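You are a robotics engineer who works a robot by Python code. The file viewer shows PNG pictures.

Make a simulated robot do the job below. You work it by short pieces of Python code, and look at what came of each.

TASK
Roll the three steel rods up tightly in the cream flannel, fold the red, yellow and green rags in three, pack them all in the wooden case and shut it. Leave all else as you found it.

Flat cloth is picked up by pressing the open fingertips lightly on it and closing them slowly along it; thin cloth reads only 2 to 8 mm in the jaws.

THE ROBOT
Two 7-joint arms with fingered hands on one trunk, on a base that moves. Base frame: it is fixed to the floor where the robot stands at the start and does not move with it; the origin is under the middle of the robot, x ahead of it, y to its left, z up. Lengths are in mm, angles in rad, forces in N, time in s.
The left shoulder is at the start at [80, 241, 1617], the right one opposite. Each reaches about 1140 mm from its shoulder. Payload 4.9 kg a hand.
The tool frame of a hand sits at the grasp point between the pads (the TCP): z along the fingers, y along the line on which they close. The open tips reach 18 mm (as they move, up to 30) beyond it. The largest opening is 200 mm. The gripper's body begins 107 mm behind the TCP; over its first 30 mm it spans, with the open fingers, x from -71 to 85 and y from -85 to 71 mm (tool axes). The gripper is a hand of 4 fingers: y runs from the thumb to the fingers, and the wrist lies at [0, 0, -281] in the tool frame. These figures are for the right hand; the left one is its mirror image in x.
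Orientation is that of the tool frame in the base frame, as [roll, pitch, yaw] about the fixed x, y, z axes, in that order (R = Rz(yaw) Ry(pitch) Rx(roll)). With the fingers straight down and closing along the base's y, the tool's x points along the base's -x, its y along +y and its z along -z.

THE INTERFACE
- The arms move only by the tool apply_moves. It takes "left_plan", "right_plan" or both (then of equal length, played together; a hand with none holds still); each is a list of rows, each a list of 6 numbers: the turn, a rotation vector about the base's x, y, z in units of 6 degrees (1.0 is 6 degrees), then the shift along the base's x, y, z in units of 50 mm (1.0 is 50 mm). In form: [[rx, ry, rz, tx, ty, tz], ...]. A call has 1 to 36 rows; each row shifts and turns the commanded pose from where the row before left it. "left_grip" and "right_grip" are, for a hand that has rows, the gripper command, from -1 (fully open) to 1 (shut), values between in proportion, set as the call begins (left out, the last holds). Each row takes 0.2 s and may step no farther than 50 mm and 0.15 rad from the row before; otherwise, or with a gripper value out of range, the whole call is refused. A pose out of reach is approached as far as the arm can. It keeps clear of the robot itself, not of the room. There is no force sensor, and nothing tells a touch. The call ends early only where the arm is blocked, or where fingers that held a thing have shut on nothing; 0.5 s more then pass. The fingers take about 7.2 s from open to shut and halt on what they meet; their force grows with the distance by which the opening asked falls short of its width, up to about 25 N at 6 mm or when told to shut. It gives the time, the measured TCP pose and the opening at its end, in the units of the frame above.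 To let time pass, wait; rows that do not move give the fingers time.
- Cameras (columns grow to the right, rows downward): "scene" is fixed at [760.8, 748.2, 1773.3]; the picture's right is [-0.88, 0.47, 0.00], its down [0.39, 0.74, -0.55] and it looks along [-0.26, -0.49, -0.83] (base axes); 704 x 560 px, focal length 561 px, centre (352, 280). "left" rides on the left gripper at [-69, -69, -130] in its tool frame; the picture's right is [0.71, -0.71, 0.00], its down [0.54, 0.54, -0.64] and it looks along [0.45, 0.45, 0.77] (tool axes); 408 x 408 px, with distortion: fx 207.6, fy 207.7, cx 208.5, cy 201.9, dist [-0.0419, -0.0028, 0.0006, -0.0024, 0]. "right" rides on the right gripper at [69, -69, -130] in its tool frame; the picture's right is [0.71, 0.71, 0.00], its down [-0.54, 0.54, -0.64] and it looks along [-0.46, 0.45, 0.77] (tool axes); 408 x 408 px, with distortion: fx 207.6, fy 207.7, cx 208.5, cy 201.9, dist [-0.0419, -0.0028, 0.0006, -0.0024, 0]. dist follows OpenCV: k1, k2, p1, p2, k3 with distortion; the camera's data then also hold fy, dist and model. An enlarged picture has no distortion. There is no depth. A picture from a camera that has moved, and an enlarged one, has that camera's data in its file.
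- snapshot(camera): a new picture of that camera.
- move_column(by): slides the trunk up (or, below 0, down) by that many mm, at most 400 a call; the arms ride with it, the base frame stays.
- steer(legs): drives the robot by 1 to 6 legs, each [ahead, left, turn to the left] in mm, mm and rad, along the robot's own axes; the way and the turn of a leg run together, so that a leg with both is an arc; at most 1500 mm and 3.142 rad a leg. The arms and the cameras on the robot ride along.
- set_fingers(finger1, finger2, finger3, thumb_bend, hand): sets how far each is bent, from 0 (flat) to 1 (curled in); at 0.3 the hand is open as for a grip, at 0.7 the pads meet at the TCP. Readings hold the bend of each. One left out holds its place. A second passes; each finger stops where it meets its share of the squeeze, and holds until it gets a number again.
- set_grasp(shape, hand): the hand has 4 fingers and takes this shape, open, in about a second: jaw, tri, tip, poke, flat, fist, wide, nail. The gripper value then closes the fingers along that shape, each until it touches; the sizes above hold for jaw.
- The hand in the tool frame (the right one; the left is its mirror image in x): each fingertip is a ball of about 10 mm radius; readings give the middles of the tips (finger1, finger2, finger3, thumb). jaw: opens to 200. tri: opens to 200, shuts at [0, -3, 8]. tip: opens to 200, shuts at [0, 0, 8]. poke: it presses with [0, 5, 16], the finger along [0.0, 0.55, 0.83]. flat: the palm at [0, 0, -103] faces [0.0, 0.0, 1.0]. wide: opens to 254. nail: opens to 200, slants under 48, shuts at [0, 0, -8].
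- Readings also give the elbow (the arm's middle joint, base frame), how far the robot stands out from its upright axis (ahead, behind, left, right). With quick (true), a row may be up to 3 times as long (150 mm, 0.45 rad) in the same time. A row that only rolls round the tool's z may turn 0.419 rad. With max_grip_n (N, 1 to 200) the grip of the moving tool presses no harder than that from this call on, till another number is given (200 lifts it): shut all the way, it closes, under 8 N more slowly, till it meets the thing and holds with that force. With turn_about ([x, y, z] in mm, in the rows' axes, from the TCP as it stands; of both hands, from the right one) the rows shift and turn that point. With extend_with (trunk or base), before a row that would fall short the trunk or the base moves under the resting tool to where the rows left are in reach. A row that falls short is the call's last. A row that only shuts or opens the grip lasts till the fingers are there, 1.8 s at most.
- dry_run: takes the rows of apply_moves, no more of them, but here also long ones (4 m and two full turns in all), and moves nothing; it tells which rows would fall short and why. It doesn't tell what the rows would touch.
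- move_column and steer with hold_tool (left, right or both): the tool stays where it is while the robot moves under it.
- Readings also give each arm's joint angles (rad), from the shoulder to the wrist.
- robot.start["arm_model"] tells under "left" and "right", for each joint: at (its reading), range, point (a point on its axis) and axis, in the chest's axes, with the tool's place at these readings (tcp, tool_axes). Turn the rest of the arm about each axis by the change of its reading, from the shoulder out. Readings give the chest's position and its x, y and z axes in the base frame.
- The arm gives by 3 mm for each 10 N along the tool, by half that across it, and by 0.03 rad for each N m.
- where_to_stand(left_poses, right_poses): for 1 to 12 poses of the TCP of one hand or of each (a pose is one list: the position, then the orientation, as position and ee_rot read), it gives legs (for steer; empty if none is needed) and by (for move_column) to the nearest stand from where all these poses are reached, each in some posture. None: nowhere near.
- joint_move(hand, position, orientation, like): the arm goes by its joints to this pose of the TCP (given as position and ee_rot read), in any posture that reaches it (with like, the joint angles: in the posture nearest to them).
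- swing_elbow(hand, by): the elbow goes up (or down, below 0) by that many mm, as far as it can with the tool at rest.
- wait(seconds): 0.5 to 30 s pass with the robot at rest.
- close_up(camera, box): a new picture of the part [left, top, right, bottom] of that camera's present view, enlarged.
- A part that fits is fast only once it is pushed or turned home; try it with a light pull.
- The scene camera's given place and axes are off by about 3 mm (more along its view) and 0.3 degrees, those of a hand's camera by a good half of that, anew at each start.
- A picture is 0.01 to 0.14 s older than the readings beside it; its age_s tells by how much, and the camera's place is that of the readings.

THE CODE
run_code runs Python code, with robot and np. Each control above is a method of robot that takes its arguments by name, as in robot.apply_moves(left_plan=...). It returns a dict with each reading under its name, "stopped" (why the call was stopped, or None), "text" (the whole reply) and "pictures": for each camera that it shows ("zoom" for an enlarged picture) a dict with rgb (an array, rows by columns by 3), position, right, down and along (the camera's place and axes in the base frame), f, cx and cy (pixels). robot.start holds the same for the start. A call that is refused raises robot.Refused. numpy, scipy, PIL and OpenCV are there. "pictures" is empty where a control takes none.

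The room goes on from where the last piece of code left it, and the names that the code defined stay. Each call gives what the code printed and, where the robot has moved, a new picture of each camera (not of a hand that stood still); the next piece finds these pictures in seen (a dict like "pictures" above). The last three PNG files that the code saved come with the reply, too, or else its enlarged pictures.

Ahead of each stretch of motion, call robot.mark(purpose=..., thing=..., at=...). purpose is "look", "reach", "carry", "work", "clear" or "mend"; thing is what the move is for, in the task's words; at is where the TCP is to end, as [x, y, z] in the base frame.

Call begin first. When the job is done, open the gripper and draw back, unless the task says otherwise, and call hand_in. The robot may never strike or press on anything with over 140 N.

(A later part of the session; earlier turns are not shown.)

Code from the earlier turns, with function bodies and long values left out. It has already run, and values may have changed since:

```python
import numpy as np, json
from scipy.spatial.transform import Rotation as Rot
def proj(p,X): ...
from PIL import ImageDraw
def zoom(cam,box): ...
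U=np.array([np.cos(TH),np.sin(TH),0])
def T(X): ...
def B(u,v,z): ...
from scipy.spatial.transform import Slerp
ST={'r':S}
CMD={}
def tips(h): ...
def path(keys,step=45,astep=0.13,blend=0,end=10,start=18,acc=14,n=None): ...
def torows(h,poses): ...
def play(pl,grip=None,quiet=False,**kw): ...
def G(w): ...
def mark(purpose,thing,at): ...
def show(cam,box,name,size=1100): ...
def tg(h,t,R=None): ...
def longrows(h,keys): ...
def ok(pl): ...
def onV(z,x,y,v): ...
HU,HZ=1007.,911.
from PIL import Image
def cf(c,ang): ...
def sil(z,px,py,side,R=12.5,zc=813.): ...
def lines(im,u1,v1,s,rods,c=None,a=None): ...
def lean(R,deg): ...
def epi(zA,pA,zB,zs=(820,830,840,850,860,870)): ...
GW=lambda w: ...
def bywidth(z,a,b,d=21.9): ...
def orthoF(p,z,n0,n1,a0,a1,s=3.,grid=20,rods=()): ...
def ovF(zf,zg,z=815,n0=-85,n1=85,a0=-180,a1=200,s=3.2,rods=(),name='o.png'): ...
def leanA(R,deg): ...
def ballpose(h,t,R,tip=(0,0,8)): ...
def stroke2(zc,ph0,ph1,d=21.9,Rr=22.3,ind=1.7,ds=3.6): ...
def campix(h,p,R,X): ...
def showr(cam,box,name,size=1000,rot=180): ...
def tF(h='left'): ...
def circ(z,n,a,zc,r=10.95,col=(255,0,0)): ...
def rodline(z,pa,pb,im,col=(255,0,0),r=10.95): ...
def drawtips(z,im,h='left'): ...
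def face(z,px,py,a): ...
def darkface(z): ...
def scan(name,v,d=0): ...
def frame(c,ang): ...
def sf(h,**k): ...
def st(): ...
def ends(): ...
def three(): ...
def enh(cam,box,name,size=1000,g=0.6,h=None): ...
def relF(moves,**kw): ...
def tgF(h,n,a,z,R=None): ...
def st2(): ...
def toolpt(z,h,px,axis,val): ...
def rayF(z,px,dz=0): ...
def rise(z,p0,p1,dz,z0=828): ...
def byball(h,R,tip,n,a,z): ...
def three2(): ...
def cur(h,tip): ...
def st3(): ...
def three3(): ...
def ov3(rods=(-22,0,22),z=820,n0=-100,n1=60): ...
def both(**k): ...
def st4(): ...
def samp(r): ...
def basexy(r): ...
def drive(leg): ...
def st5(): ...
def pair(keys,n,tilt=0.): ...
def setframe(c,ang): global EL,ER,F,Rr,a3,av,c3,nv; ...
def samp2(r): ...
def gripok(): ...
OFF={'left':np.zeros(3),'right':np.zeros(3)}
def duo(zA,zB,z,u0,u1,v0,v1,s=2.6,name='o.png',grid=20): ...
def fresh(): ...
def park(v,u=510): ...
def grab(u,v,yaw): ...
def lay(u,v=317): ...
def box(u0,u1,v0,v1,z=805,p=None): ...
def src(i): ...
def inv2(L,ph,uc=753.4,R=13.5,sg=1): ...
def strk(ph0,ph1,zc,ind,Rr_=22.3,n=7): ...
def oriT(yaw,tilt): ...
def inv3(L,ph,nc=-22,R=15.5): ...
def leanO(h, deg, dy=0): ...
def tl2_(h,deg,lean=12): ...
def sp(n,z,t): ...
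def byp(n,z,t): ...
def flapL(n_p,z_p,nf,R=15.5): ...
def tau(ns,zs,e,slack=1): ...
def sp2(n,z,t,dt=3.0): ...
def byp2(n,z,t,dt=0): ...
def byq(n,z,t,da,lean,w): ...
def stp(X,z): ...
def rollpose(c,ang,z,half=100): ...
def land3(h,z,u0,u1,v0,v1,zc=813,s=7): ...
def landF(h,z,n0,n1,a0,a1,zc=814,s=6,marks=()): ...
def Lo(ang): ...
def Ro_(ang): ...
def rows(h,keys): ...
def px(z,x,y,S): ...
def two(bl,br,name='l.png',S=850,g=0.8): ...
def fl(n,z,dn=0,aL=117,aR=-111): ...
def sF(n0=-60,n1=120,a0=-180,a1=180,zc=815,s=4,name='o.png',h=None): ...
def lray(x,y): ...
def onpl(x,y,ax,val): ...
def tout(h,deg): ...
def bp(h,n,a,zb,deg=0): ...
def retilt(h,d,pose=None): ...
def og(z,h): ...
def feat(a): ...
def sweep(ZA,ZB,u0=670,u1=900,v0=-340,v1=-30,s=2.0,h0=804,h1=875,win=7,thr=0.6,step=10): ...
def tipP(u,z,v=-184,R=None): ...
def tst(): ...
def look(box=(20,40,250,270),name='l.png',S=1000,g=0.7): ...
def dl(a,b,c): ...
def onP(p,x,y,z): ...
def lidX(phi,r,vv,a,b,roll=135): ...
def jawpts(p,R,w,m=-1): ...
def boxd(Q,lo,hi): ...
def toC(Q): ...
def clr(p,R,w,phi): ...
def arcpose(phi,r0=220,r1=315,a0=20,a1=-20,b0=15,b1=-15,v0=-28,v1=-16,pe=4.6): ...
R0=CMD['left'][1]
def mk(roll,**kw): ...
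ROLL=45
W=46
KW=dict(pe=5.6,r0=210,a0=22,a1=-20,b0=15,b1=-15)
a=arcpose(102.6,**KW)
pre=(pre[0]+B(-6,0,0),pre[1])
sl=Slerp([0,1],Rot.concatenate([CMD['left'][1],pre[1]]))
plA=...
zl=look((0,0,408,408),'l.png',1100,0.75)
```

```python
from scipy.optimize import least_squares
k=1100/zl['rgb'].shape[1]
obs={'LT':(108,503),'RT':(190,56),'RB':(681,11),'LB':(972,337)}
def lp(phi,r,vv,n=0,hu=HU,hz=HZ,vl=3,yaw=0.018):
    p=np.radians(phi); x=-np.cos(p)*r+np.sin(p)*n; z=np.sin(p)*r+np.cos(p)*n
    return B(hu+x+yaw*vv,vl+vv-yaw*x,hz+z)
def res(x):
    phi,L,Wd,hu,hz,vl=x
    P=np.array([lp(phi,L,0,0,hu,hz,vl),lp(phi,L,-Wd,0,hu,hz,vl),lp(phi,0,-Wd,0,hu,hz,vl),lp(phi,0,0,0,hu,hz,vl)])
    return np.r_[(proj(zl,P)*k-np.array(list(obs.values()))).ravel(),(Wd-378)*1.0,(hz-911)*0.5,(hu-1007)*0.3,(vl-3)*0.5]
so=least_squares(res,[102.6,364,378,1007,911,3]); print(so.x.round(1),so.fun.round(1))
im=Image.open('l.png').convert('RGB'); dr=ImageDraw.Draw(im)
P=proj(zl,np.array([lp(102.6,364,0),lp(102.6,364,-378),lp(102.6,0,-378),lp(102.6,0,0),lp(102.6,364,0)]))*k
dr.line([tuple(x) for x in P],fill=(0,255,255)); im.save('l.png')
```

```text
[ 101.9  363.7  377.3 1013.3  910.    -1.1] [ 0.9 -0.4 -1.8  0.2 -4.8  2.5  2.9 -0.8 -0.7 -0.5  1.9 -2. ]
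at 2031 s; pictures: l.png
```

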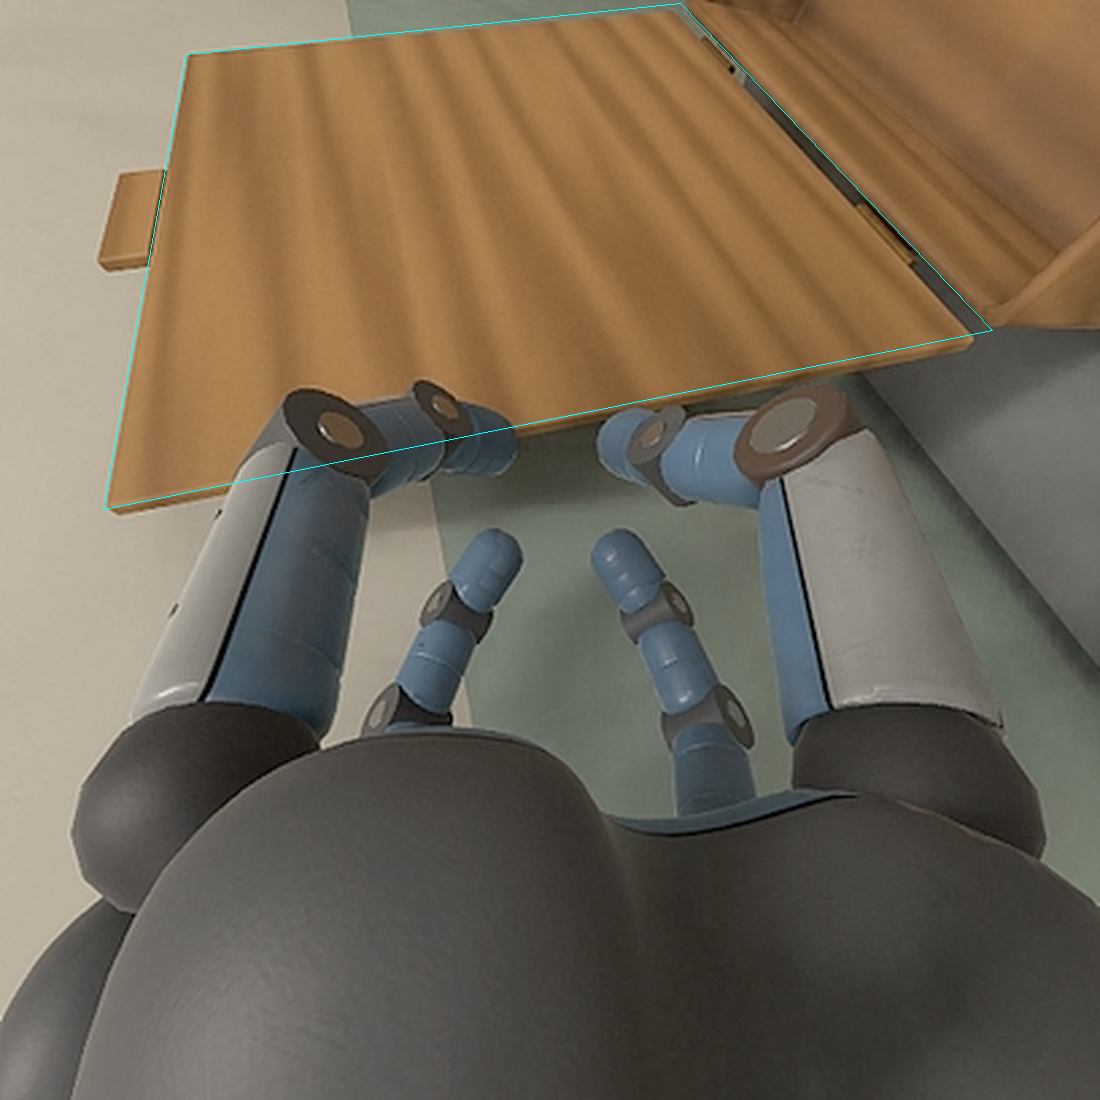

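```python
fresh(); print(T(OFF['left']))
KW=dict(pe=5.6,r0=210,a0=22,a1=-20,b0=15,b1=-15,v0=-32,v1=-20)
a=arcpose(102.6,**KW); g=lidX(*a,ROLL); g=(g[0]+B(2.5,0,0)-OFF['left'],g[1])
mid=(g[0]+B(0,50,0),g[1])
pl=path({'left':[mid,g]},step=20,blend=6,start=10,acc=6,end=6)
print(len(pl['left']),ok(pl),[clr(p+OFF['left'],R,45,102.6) for p,R in pl['left']][-1])
mark('reach','lid of the wooden case',g[0])
r=play(pl)
print(tips('left').round(1))
zl=look((0,0,408,408),'l.png',1000,0.75)
```

```text
[-1.7  1.7  0.6]
6 True {'lid_out': np.float64(7.1), 'lid_in': np.float64(5.0), 'wall': 29, 'case': np.float64(174.8)}
left t=2032.2 T [1056.1  -26.3 1116.8] err [-1.4  1.1 -0.4] rot err 0.2 w 44.9 jaw bend [0.61, 0.61, 0.61, 0.61] q [0.424, 1.281, -1.328, 0.819, 2.379, -0.894, -0.45]
[[1041.6  -48.2 1138.4]
 [1084.7  -31.  1134. ]
 [1075.7  -19.2 1090.5]
 [1033.4  -35.3 1095.5]]
at 2032 s; pictures: scene, left, l.png
```

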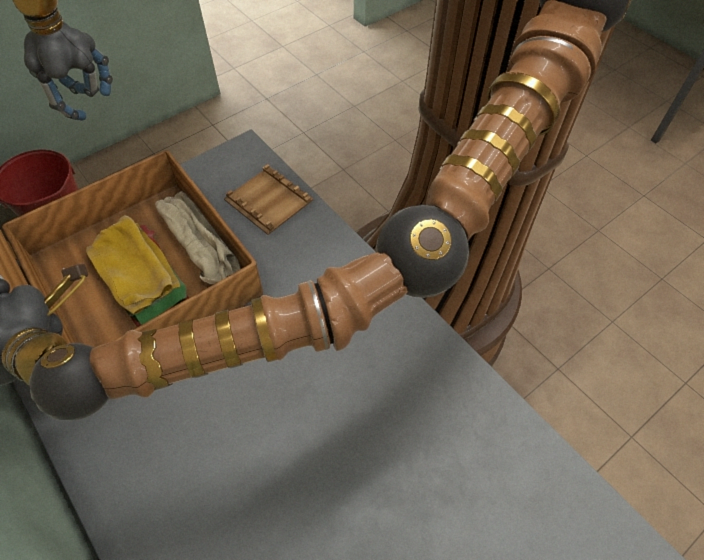

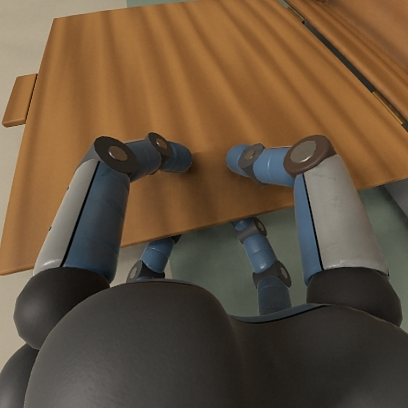

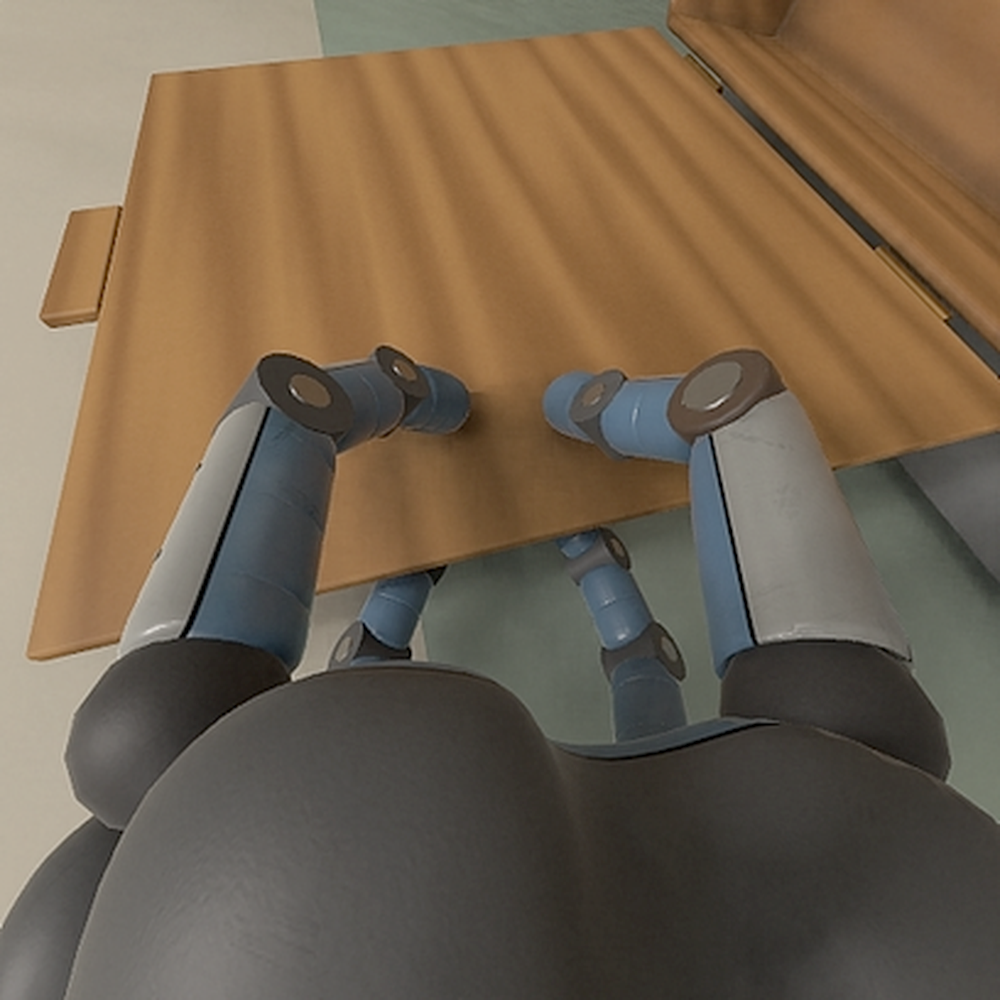

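```python
KW=dict(pe=5.6,r0=210,r1=318,a0=22,a1=-20,b0=15,b1=-15,v0=-32,v1=-22)
def arcrow(phi):
    p,R=lidX(*arcpose(phi,**KW),ROLL); t=np.clip((102.6-phi)/40,0,1)
    return (p+B(2.5*(1-t),0,0)-OFF['left'],R)
n=26; vprof=np.minimum(np.minimum(1.2+0.7*np.arange(n),1.0+0.7*np.arange(n)[::-1]),4.2); ph=102.6-np.cumsum(vprof)/vprof.sum()*(102.6-12)
pl={'left':[arcrow(x) for x in ph]}
print(ph.round(1),ok(pl)); print(max(np.linalg.norm(r_[3:])*50 for r_ in np.array(torows('left',pl['left']))),max(np.linalg.norm(r_[:3])*6 for r_ in np.array(torows('left',pl['left']))))
print(clr(pl['left'][-1][0]+OFF['left'],pl['left'][-1][1],45,12))
mark('work','lid of the wooden case',pl['left'][-1][0])
r=play(pl)
print(tips('left').round(1))
zl=look((0,0,408,408),'l.png',1000,0.75); zs=show('scene',(0,130,300,400),'a.png',1100)
```

```text
[101.4  99.6  97.   93.8  89.8  85.7  81.6  77.4  73.3  69.2  65.1  60.9  56.8  52.7  48.6  44.4  40.3  36.2  32.   27.9  23.8  20.1  17.   14.7  13.   12. ] True
21.487774288451845 4.908536999313238
{'lid_out': np.float64(8.0), 'lid_in': np.float64(8.9), 'wall': 300, 'case': np.float64(27.2)}
left t=2037.9 T [705.2 -10.7 979.8] err [-2.2  0.8 -0.1] rot err 0.3 w 44.5 jaw bend [0.61, 0.61, 0.61, 0.61] q [0.85, 0.778, -1.321, 1.461, 2.059, -1.415, -2.011]
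[[ 678.2   -7.6  960.5]
 [ 683.9  -19.3 1004.5]
 [ 727.7  -30.1  995.6]
 [ 721.5  -17.6  950.5]]
at 2038 s; pictures: scene, left, l.png, a.png
```

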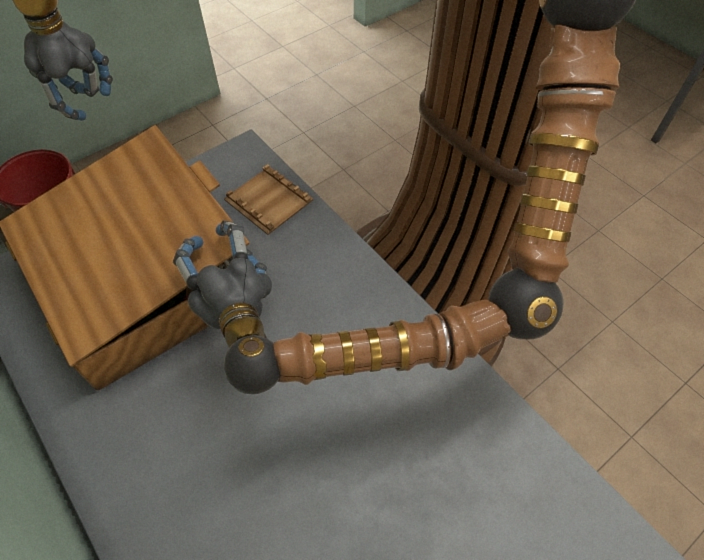

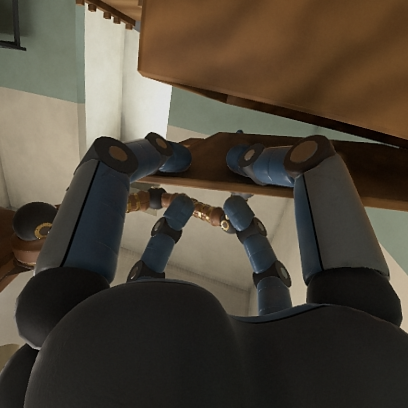

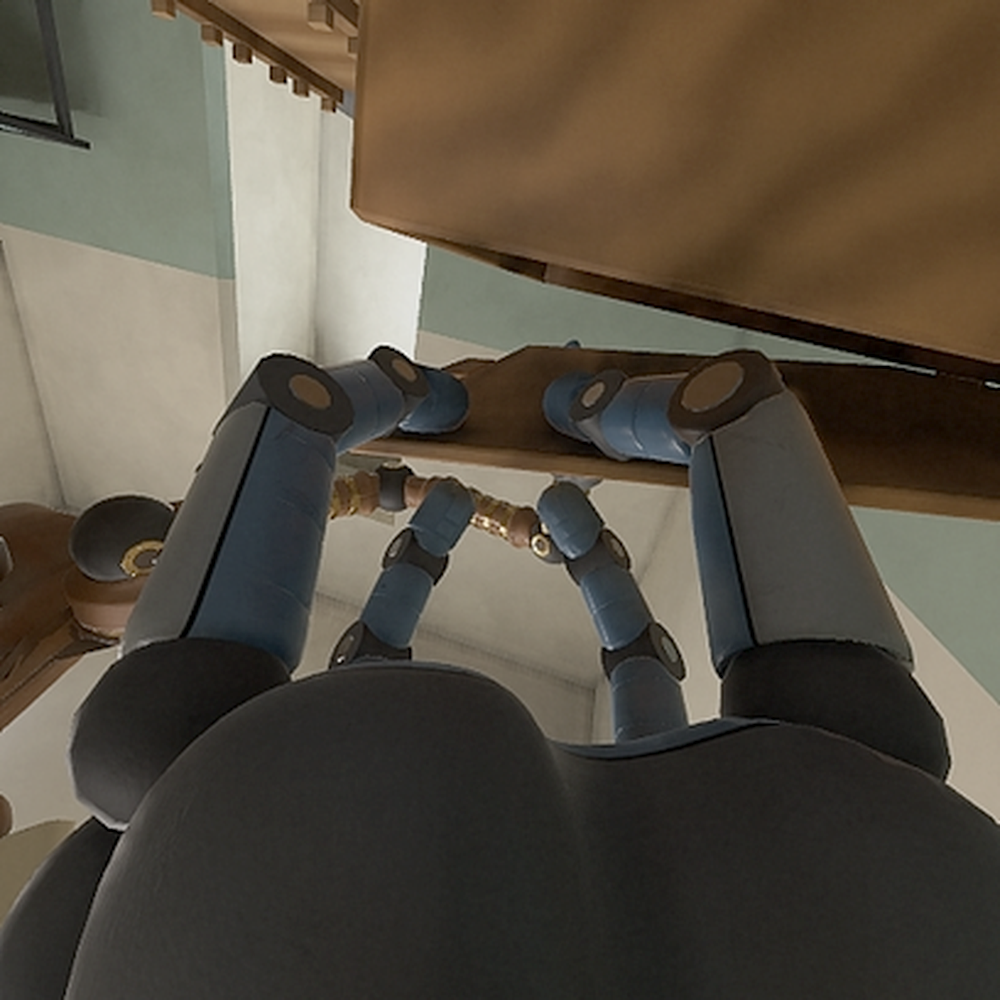

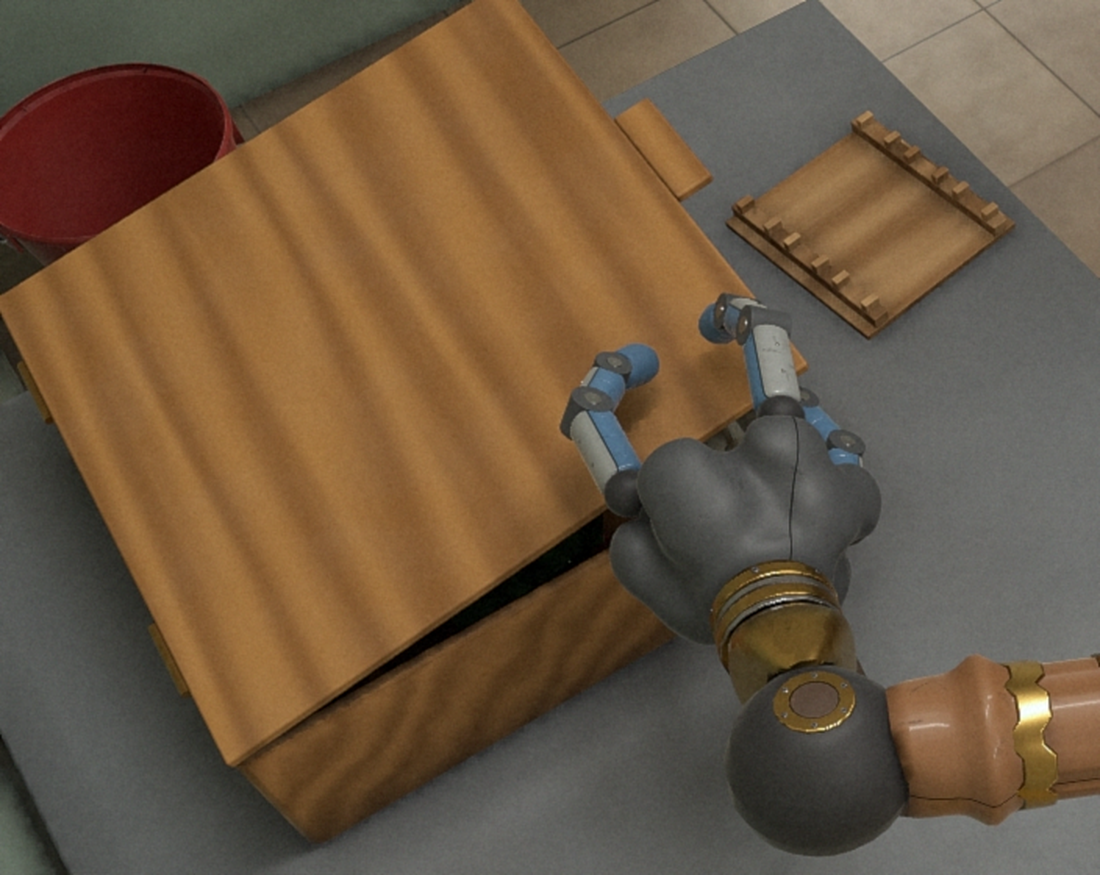

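```python
zl['k']=1000/zl['rgb'].shape[1]
print('rim, hand cam',onV(zl,354,211,9.3),onV(zl,545,281,8),onV(zl,800,327,6.7),onV(zl,998,362,5))
print('lid lower edge',onV(zl,480,447,8),onV(zl,680,468,7),onV(zl,998,499,5))
print('case corner stereo'); 
Rq=CMD['left'][1]; print('tips',tips('left').round(1))
for phi,vv in ((7,-14),(6.4,-10),(6,-8)):
    p,R=lidX(phi,322,vv,-23,-15,ROLL); print(phi,np.array([T(p+R.apply(t)) for t in ST['r']['left_fingertips']]).round(1),clr(p,R,45,phi))
```

```text
rim, hand cam [652.1   9.3 910.8] [707.5   8.  917. ] [772.3   6.7 914.3] [817.5   5.  912.3]
lid lower edge [698.7   8.  967.1] [758.4   7.  957. ] [836.7   5.  943.2]
case corner stereo
tips [[ 678.2   -7.6  960.5]
 [ 683.9  -19.3 1004.5]
 [ 727.7  -30.1  995.6]
 [ 721.5  -17.6  950.5]]
7 [[665.6  -0.5 934.3]
 [665.6 -16.5 977.3]
 [709.6 -28.9 972.3]
 [709.3 -11.9 928.3]] {'lid_out': np.float64(7.2), 'lid_in': np.float64(6.4), 'wall': 313, 'case': np.float64(9.7)}
6.4 [[665.4   3.5 930.7]
 [665.  -12.5 973.7]
 [709.  -24.9 969.2]
 [709.1  -7.9 925.2]] {'lid_out': np.float64(7.2), 'lid_in': np.float64(6.5), 'wall': 314, 'case': np.float64(6.8)}
6 [[665.3   5.5 928.3]
 [664.5 -10.5 971.3]
 [708.6 -22.9 967.1]
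 [709.   -5.9 923.1]] {'lid_out': np.float64(7.2), 'lid_in': np.float64(6.7), 'wall': 315, 'case': np.float64(5.1)}
at 2038 s; pictures: none, as the robot has not moved
```

```python
z=zoom('left',(120,60,330,230)); print(T(z['position']))
k=1400/z['rgb'].shape[1]
im=Image.fromarray(z['rgb']).resize((1400,int(z['rgb'].shape[0]*k)),Image.LANCZOS).point(lambda x:int(255*(x/255)**0.55)); dr=ImageDraw.Draw(im)
for zz,c in ((908,(0,255,255)),(913,(255,0,255))):
    for uu in range(645,800,10):
        P=proj(z,B(uu,9.3-0.018*(uu-645),zz))[0]*k; dr.ellipse([P[0]-2,P[1]-2,P[0]+2,P[1]+2],fill=c)
im.save('a.png')
```

```text
[727.6 138.1 919. ]
at 2038 s; pictures: a.png
```

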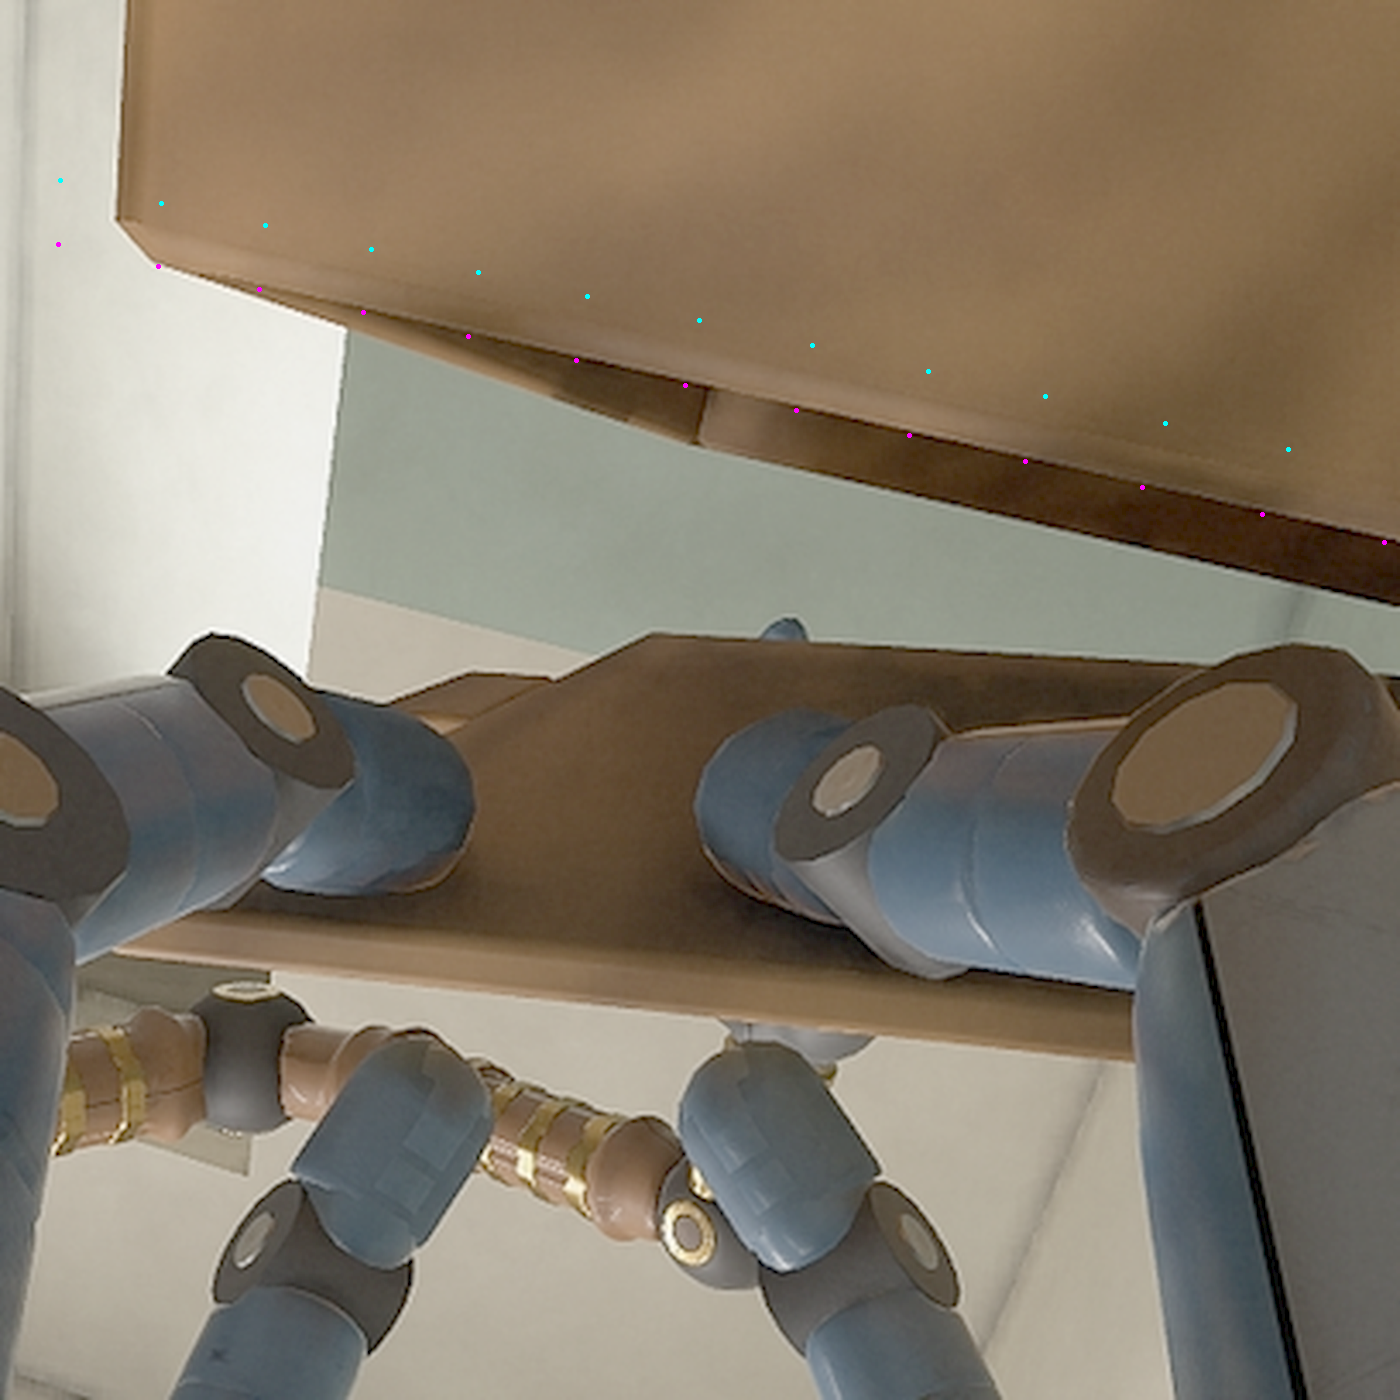

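```python
fresh()
p0,Rf=lidX(6,322,-8,-23,-15,ROLL)
th=np.array(ST['r']['left_fingertips'][3])
def atth(u,v,z): return (B(u,v,z)-Rf.apply(th)-OFF['left'],Rf)
pl1=path({'left':[atth(709,-6,926)]},step=9,start=5,acc=3,end=3)
seq=[(-2,925.6),(2,925.3),(6,925),(9.5,924.6),(12.5,923.6),(15,922),(17.5,920),(20.5,918.5),(26,918),(34,918),(42,918)]
pl={'left':pl1['left']+[atth(709,v,z) for v,z in seq]}
print(len(pl['left']),ok(pl))
mark('work','lid of the wooden case',pl['left'][-1][0])
r=play(pl)
print(tips('left').round(1))
zl=look((0,0,408,408),'l.png',1000,0.65); zs=show('scene',(0,130,300,400),'a.png',1100)
```

```text
17 True
left t=2041.9 T [689.3  47.7 945.8] err [-2.1  1.5  0.2] rot err 0.2 w 46.5 jaw bend [0.61, 0.61, 0.61, 0.61] q [0.958, 0.798, -1.379, 1.491, 1.974, -1.485, -2.131]
[[664.5  55.5 923.8]
 [664.6  38.1 966.6]
 [708.7  25.8 962.4]
 [709.4  43.2 919.3]]
at 2042 s; pictures: scene, left, l.png, a.png
```

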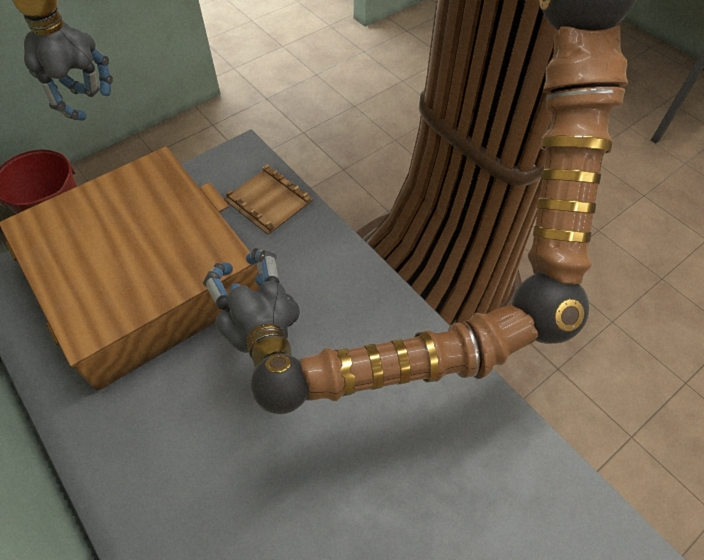

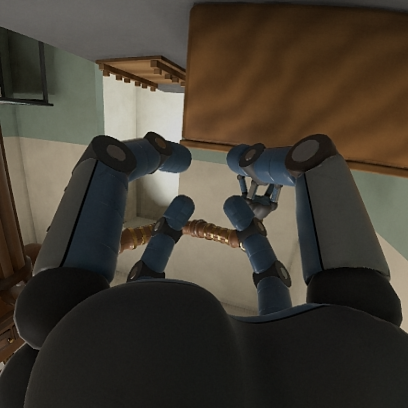

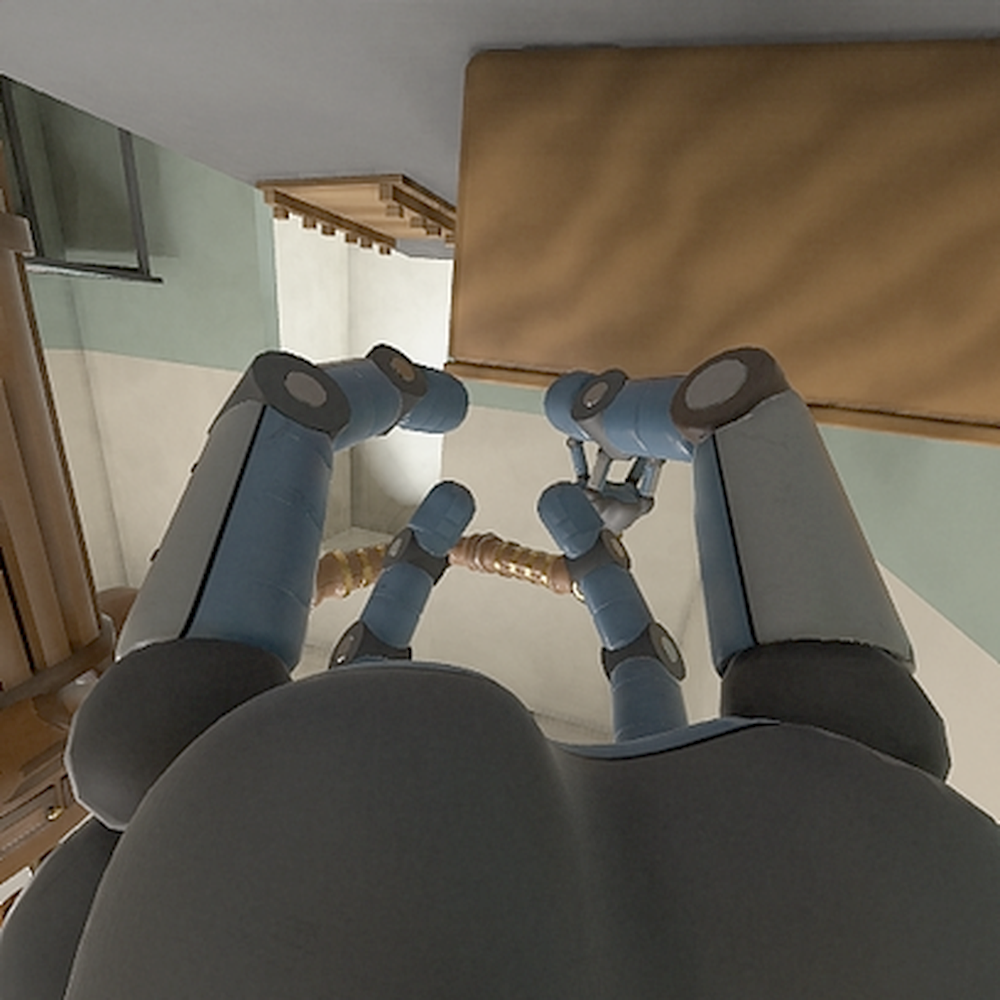

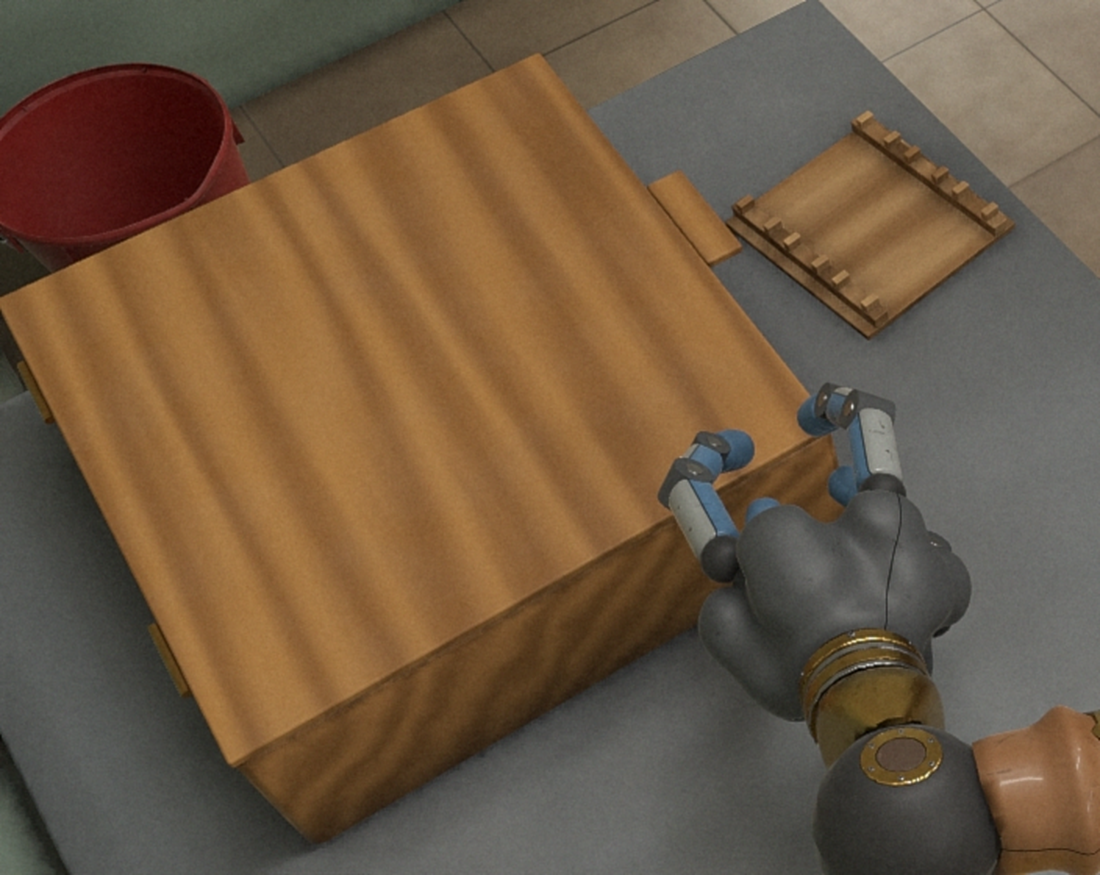

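```python
z1=zoom('left',(165,115,245,195)); z2=zoom('left',(328,135,408,215))
Image.fromarray(np.hstack([np.array(Image.fromarray(z['rgb']).resize((750,750),Image.LANCZOS)) for z in (z1,z2)])).point(lambda x:int(255*(x/255)**0.6)).save('l.png')
z3=show('right',(60,150,330,330),'r.png',1100)
zl['k']=1000/zl['rgb'].shape[1]
print('seam',onV(zl,452,362,9.3),onV(zl,550,373,8.5),onV(zl,815,404,6.5),onV(zl,995,425,5))
print('lid top',onV(zl,470,382,9),onV(zl,545,390,8.5),onV(zl,820,424,6.5),onV(zl,995,445,5))
```

```text
seam [651.6   9.3 912.5] [695.2   8.5 912.3] [795.8   6.5 912.2] [853.1   5.  912.2]
lid top [660.5   9.  920.1] [694.    8.5 919.5] [799.6   6.5 919.2] [855.7   5.  918.9]
at 2042 s; pictures: l.png, r.png
```

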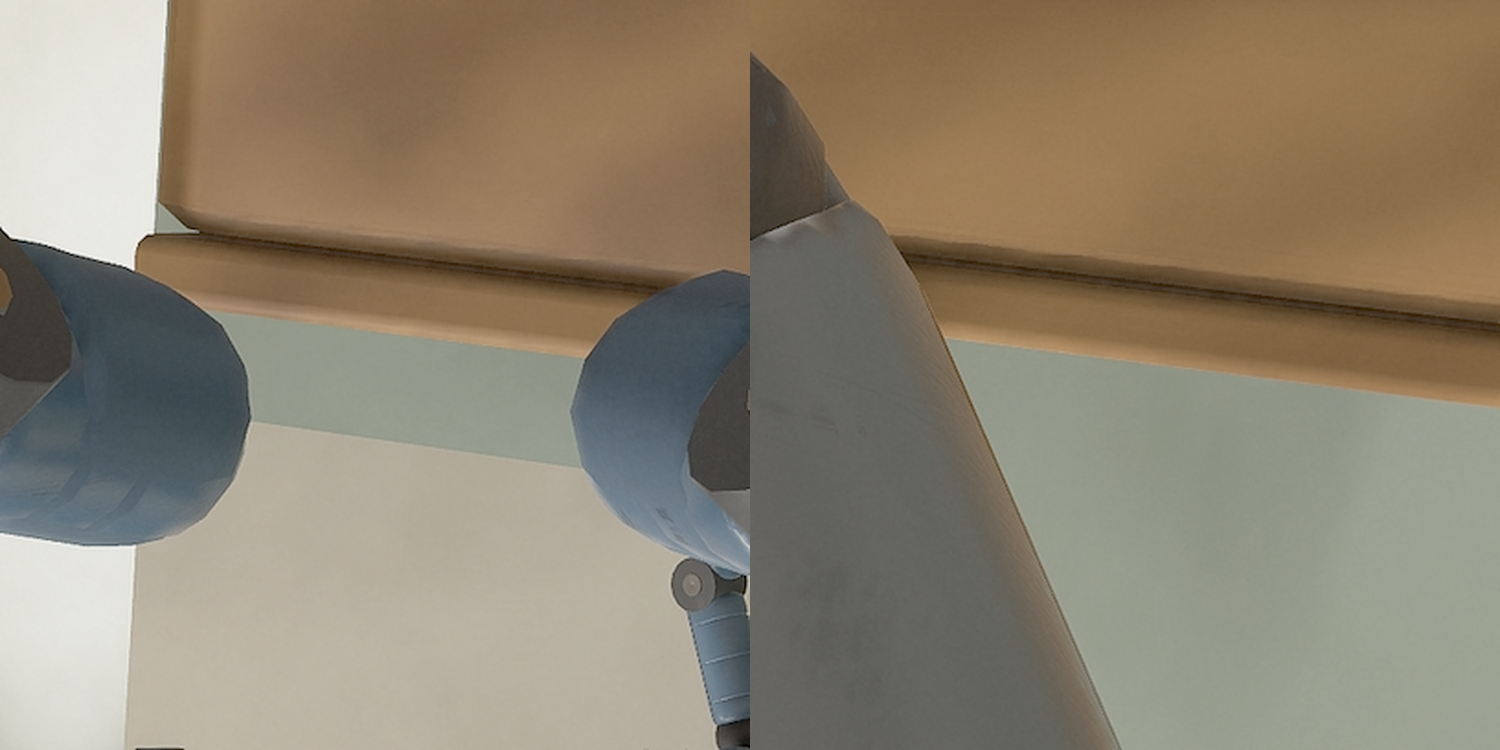

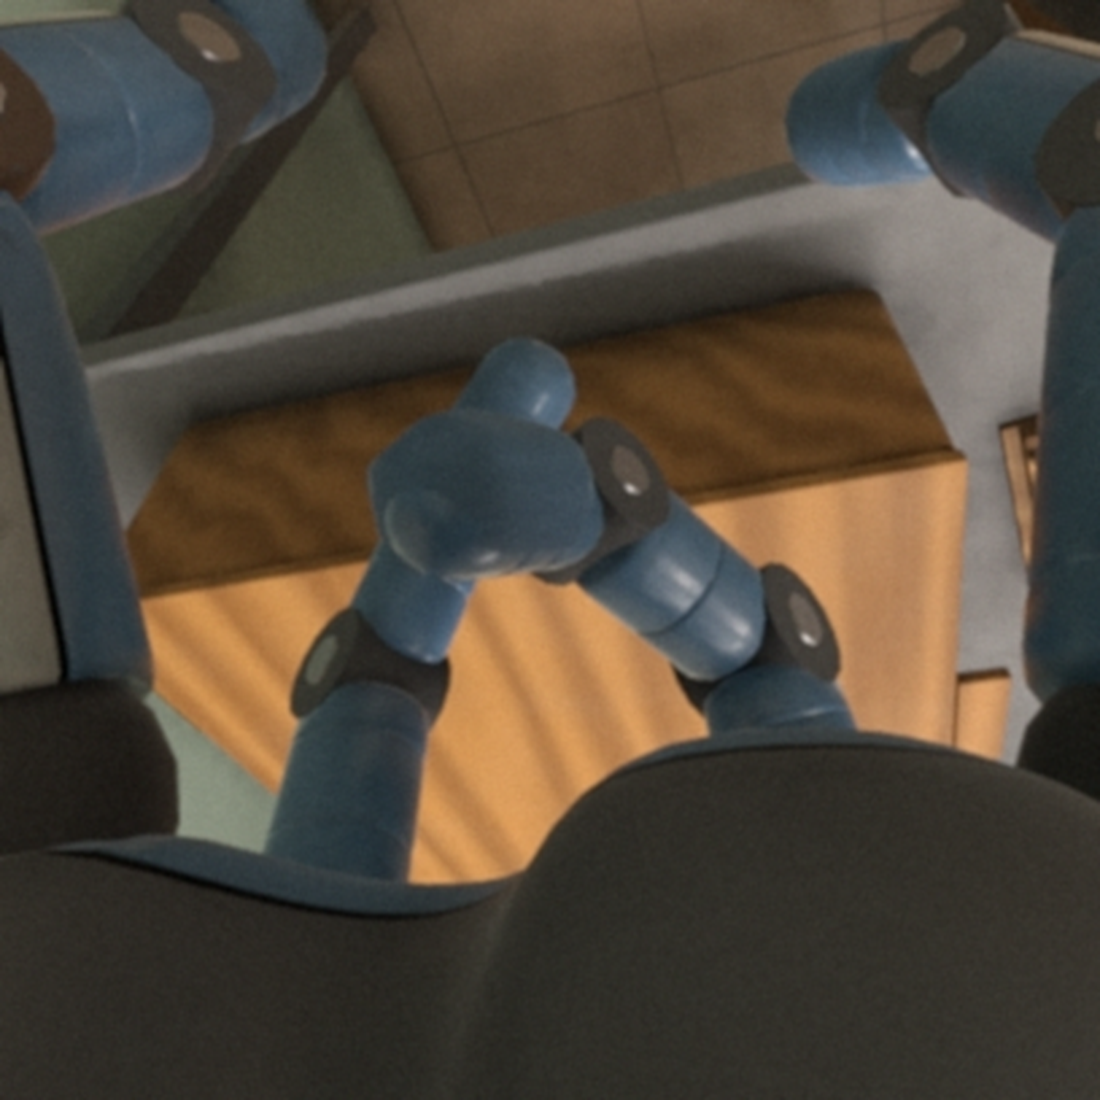

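```python
fresh()
RLe=Rot.from_rotvec(U*np.radians(25))*CMD['left'][1]
pl=path({'left':[tg('left',(670,130,990),Rot.from_rotvec(U*np.radians(6))*CMD['left'][1]),tg('left',(590,230,1060),RLe)],
         'right':[tg('right',(680,-505,1030)),tg('right',(570,-510,1070))]},step=16,blend=20,start=10,acc=3,end=5)
print(len(pl['left']),T(RLe.apply([0,0,1])))
good=ok(pl); print(good,[clr(p,R,min(200,46+5.6*(i+3)),0)['case'] for i,(p,R) in enumerate(pl['left'])])
if good:
    mark('clear','wooden case',pl['left'][-1][0])
    r=play(pl,grip={'left':-1,'right':-1})
```

```text
18 [-0.3 -0.7 -0.7]
True [np.float64(33.9), np.float64(45.8), np.float64(60.6), np.float64(75.6), np.float64(90.5), np.float64(105.2), np.float64(119.4), np.float64(133.7), np.float64(147.6), np.float64(161.5), np.float64(172.0), np.float64(182.3), np.float64(192.5), np.float64(202.5), np.float64(211.2), np.float64(217.8), np.float64(222.5), np.float64(225.2)]
left t=2046.6 T [ 591.1  229.4 1059.9] err [-1.1  0.9  0.1] rot err 0.2 w 199.9 jaw bend [0.3, 0.3, 0.3, 0.3] q [1.304, 1.079, -1.391, 1.916, 1.941, -1.717, -1.775]
right t=2046.6 T [ 570.4 -509.9 1070.3] err [-0.2  2.4  1.3] rot err 0.2 w 199.9 tip bend [0.0, 0.3, 0.0, 0.3] q [1.506, 1.742, -1.677, 2.173, 1.651, -1.388, -1.449]
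at 2047 s; pictures: scene, right, left
```

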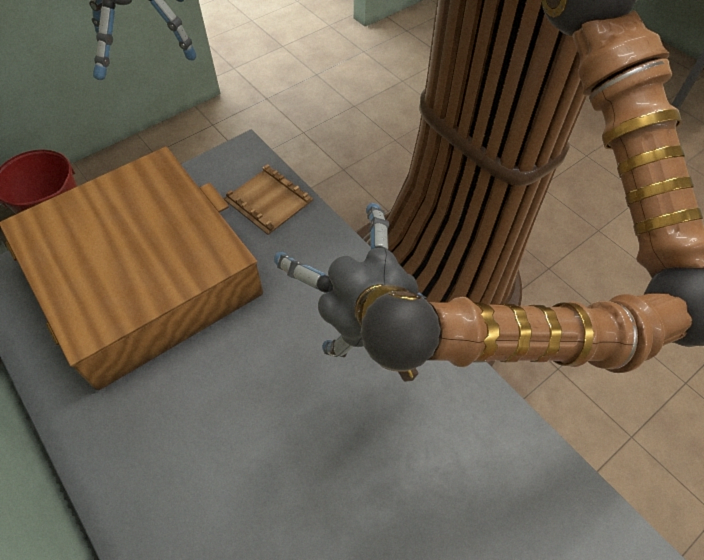

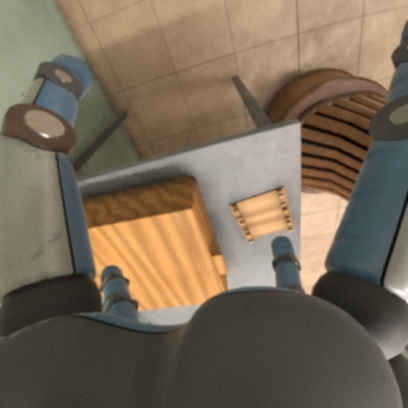

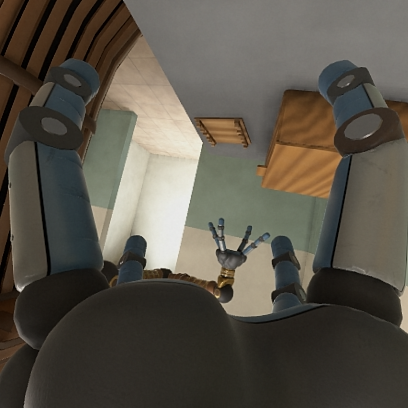

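```python
a=robot.start['pictures']['scene']['rgb']; b=robot.snapshot(camera='scene')['pictures']['scene']['rgb']
Image.fromarray(np.hstack([a,b])).resize((1760,700),Image.LANCZOS).save('a.png')
Image.fromarray(((a.astype(float)+b)/2).astype(np.uint8)).crop((0,100,360,420)).resize((1260,1120),Image.LANCZOS).save('b.png')
```

```text
at 2047 s; pictures: a.png, b.png
```

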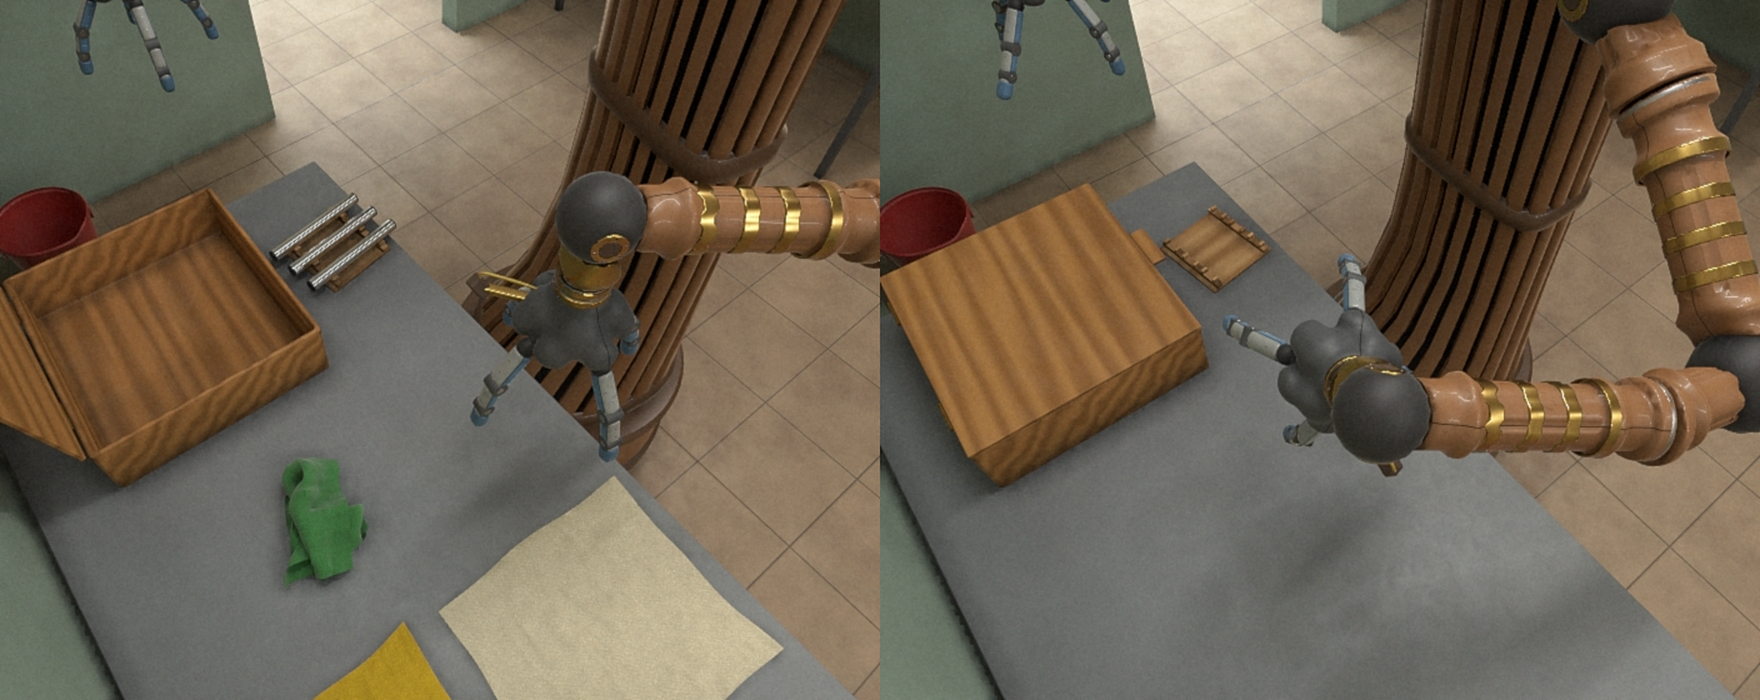

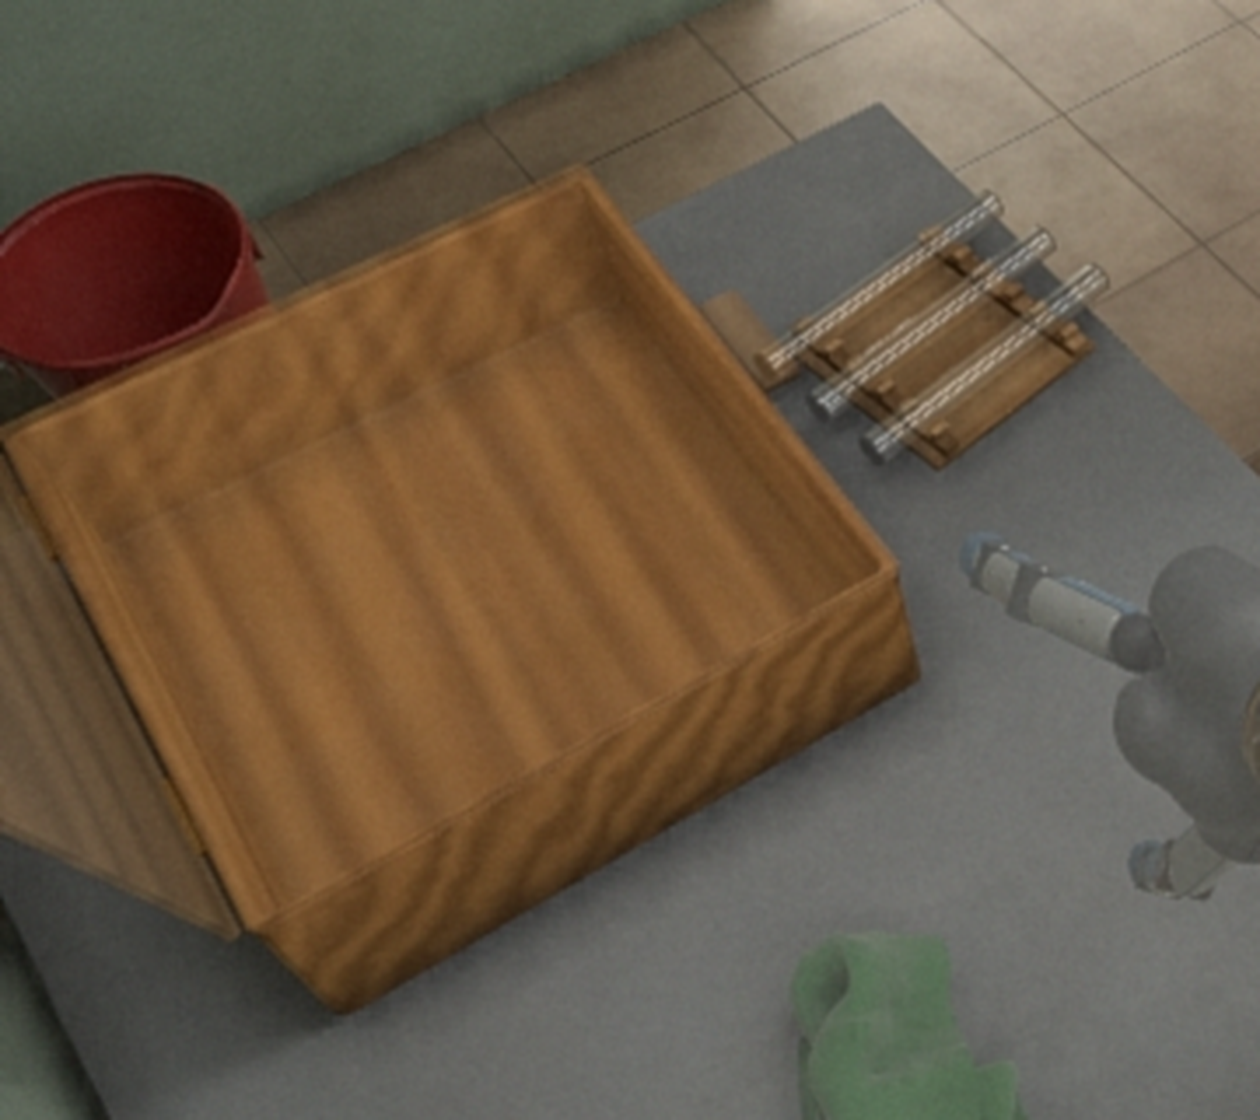

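Request:
hand_in()

```text
Handed in.
```

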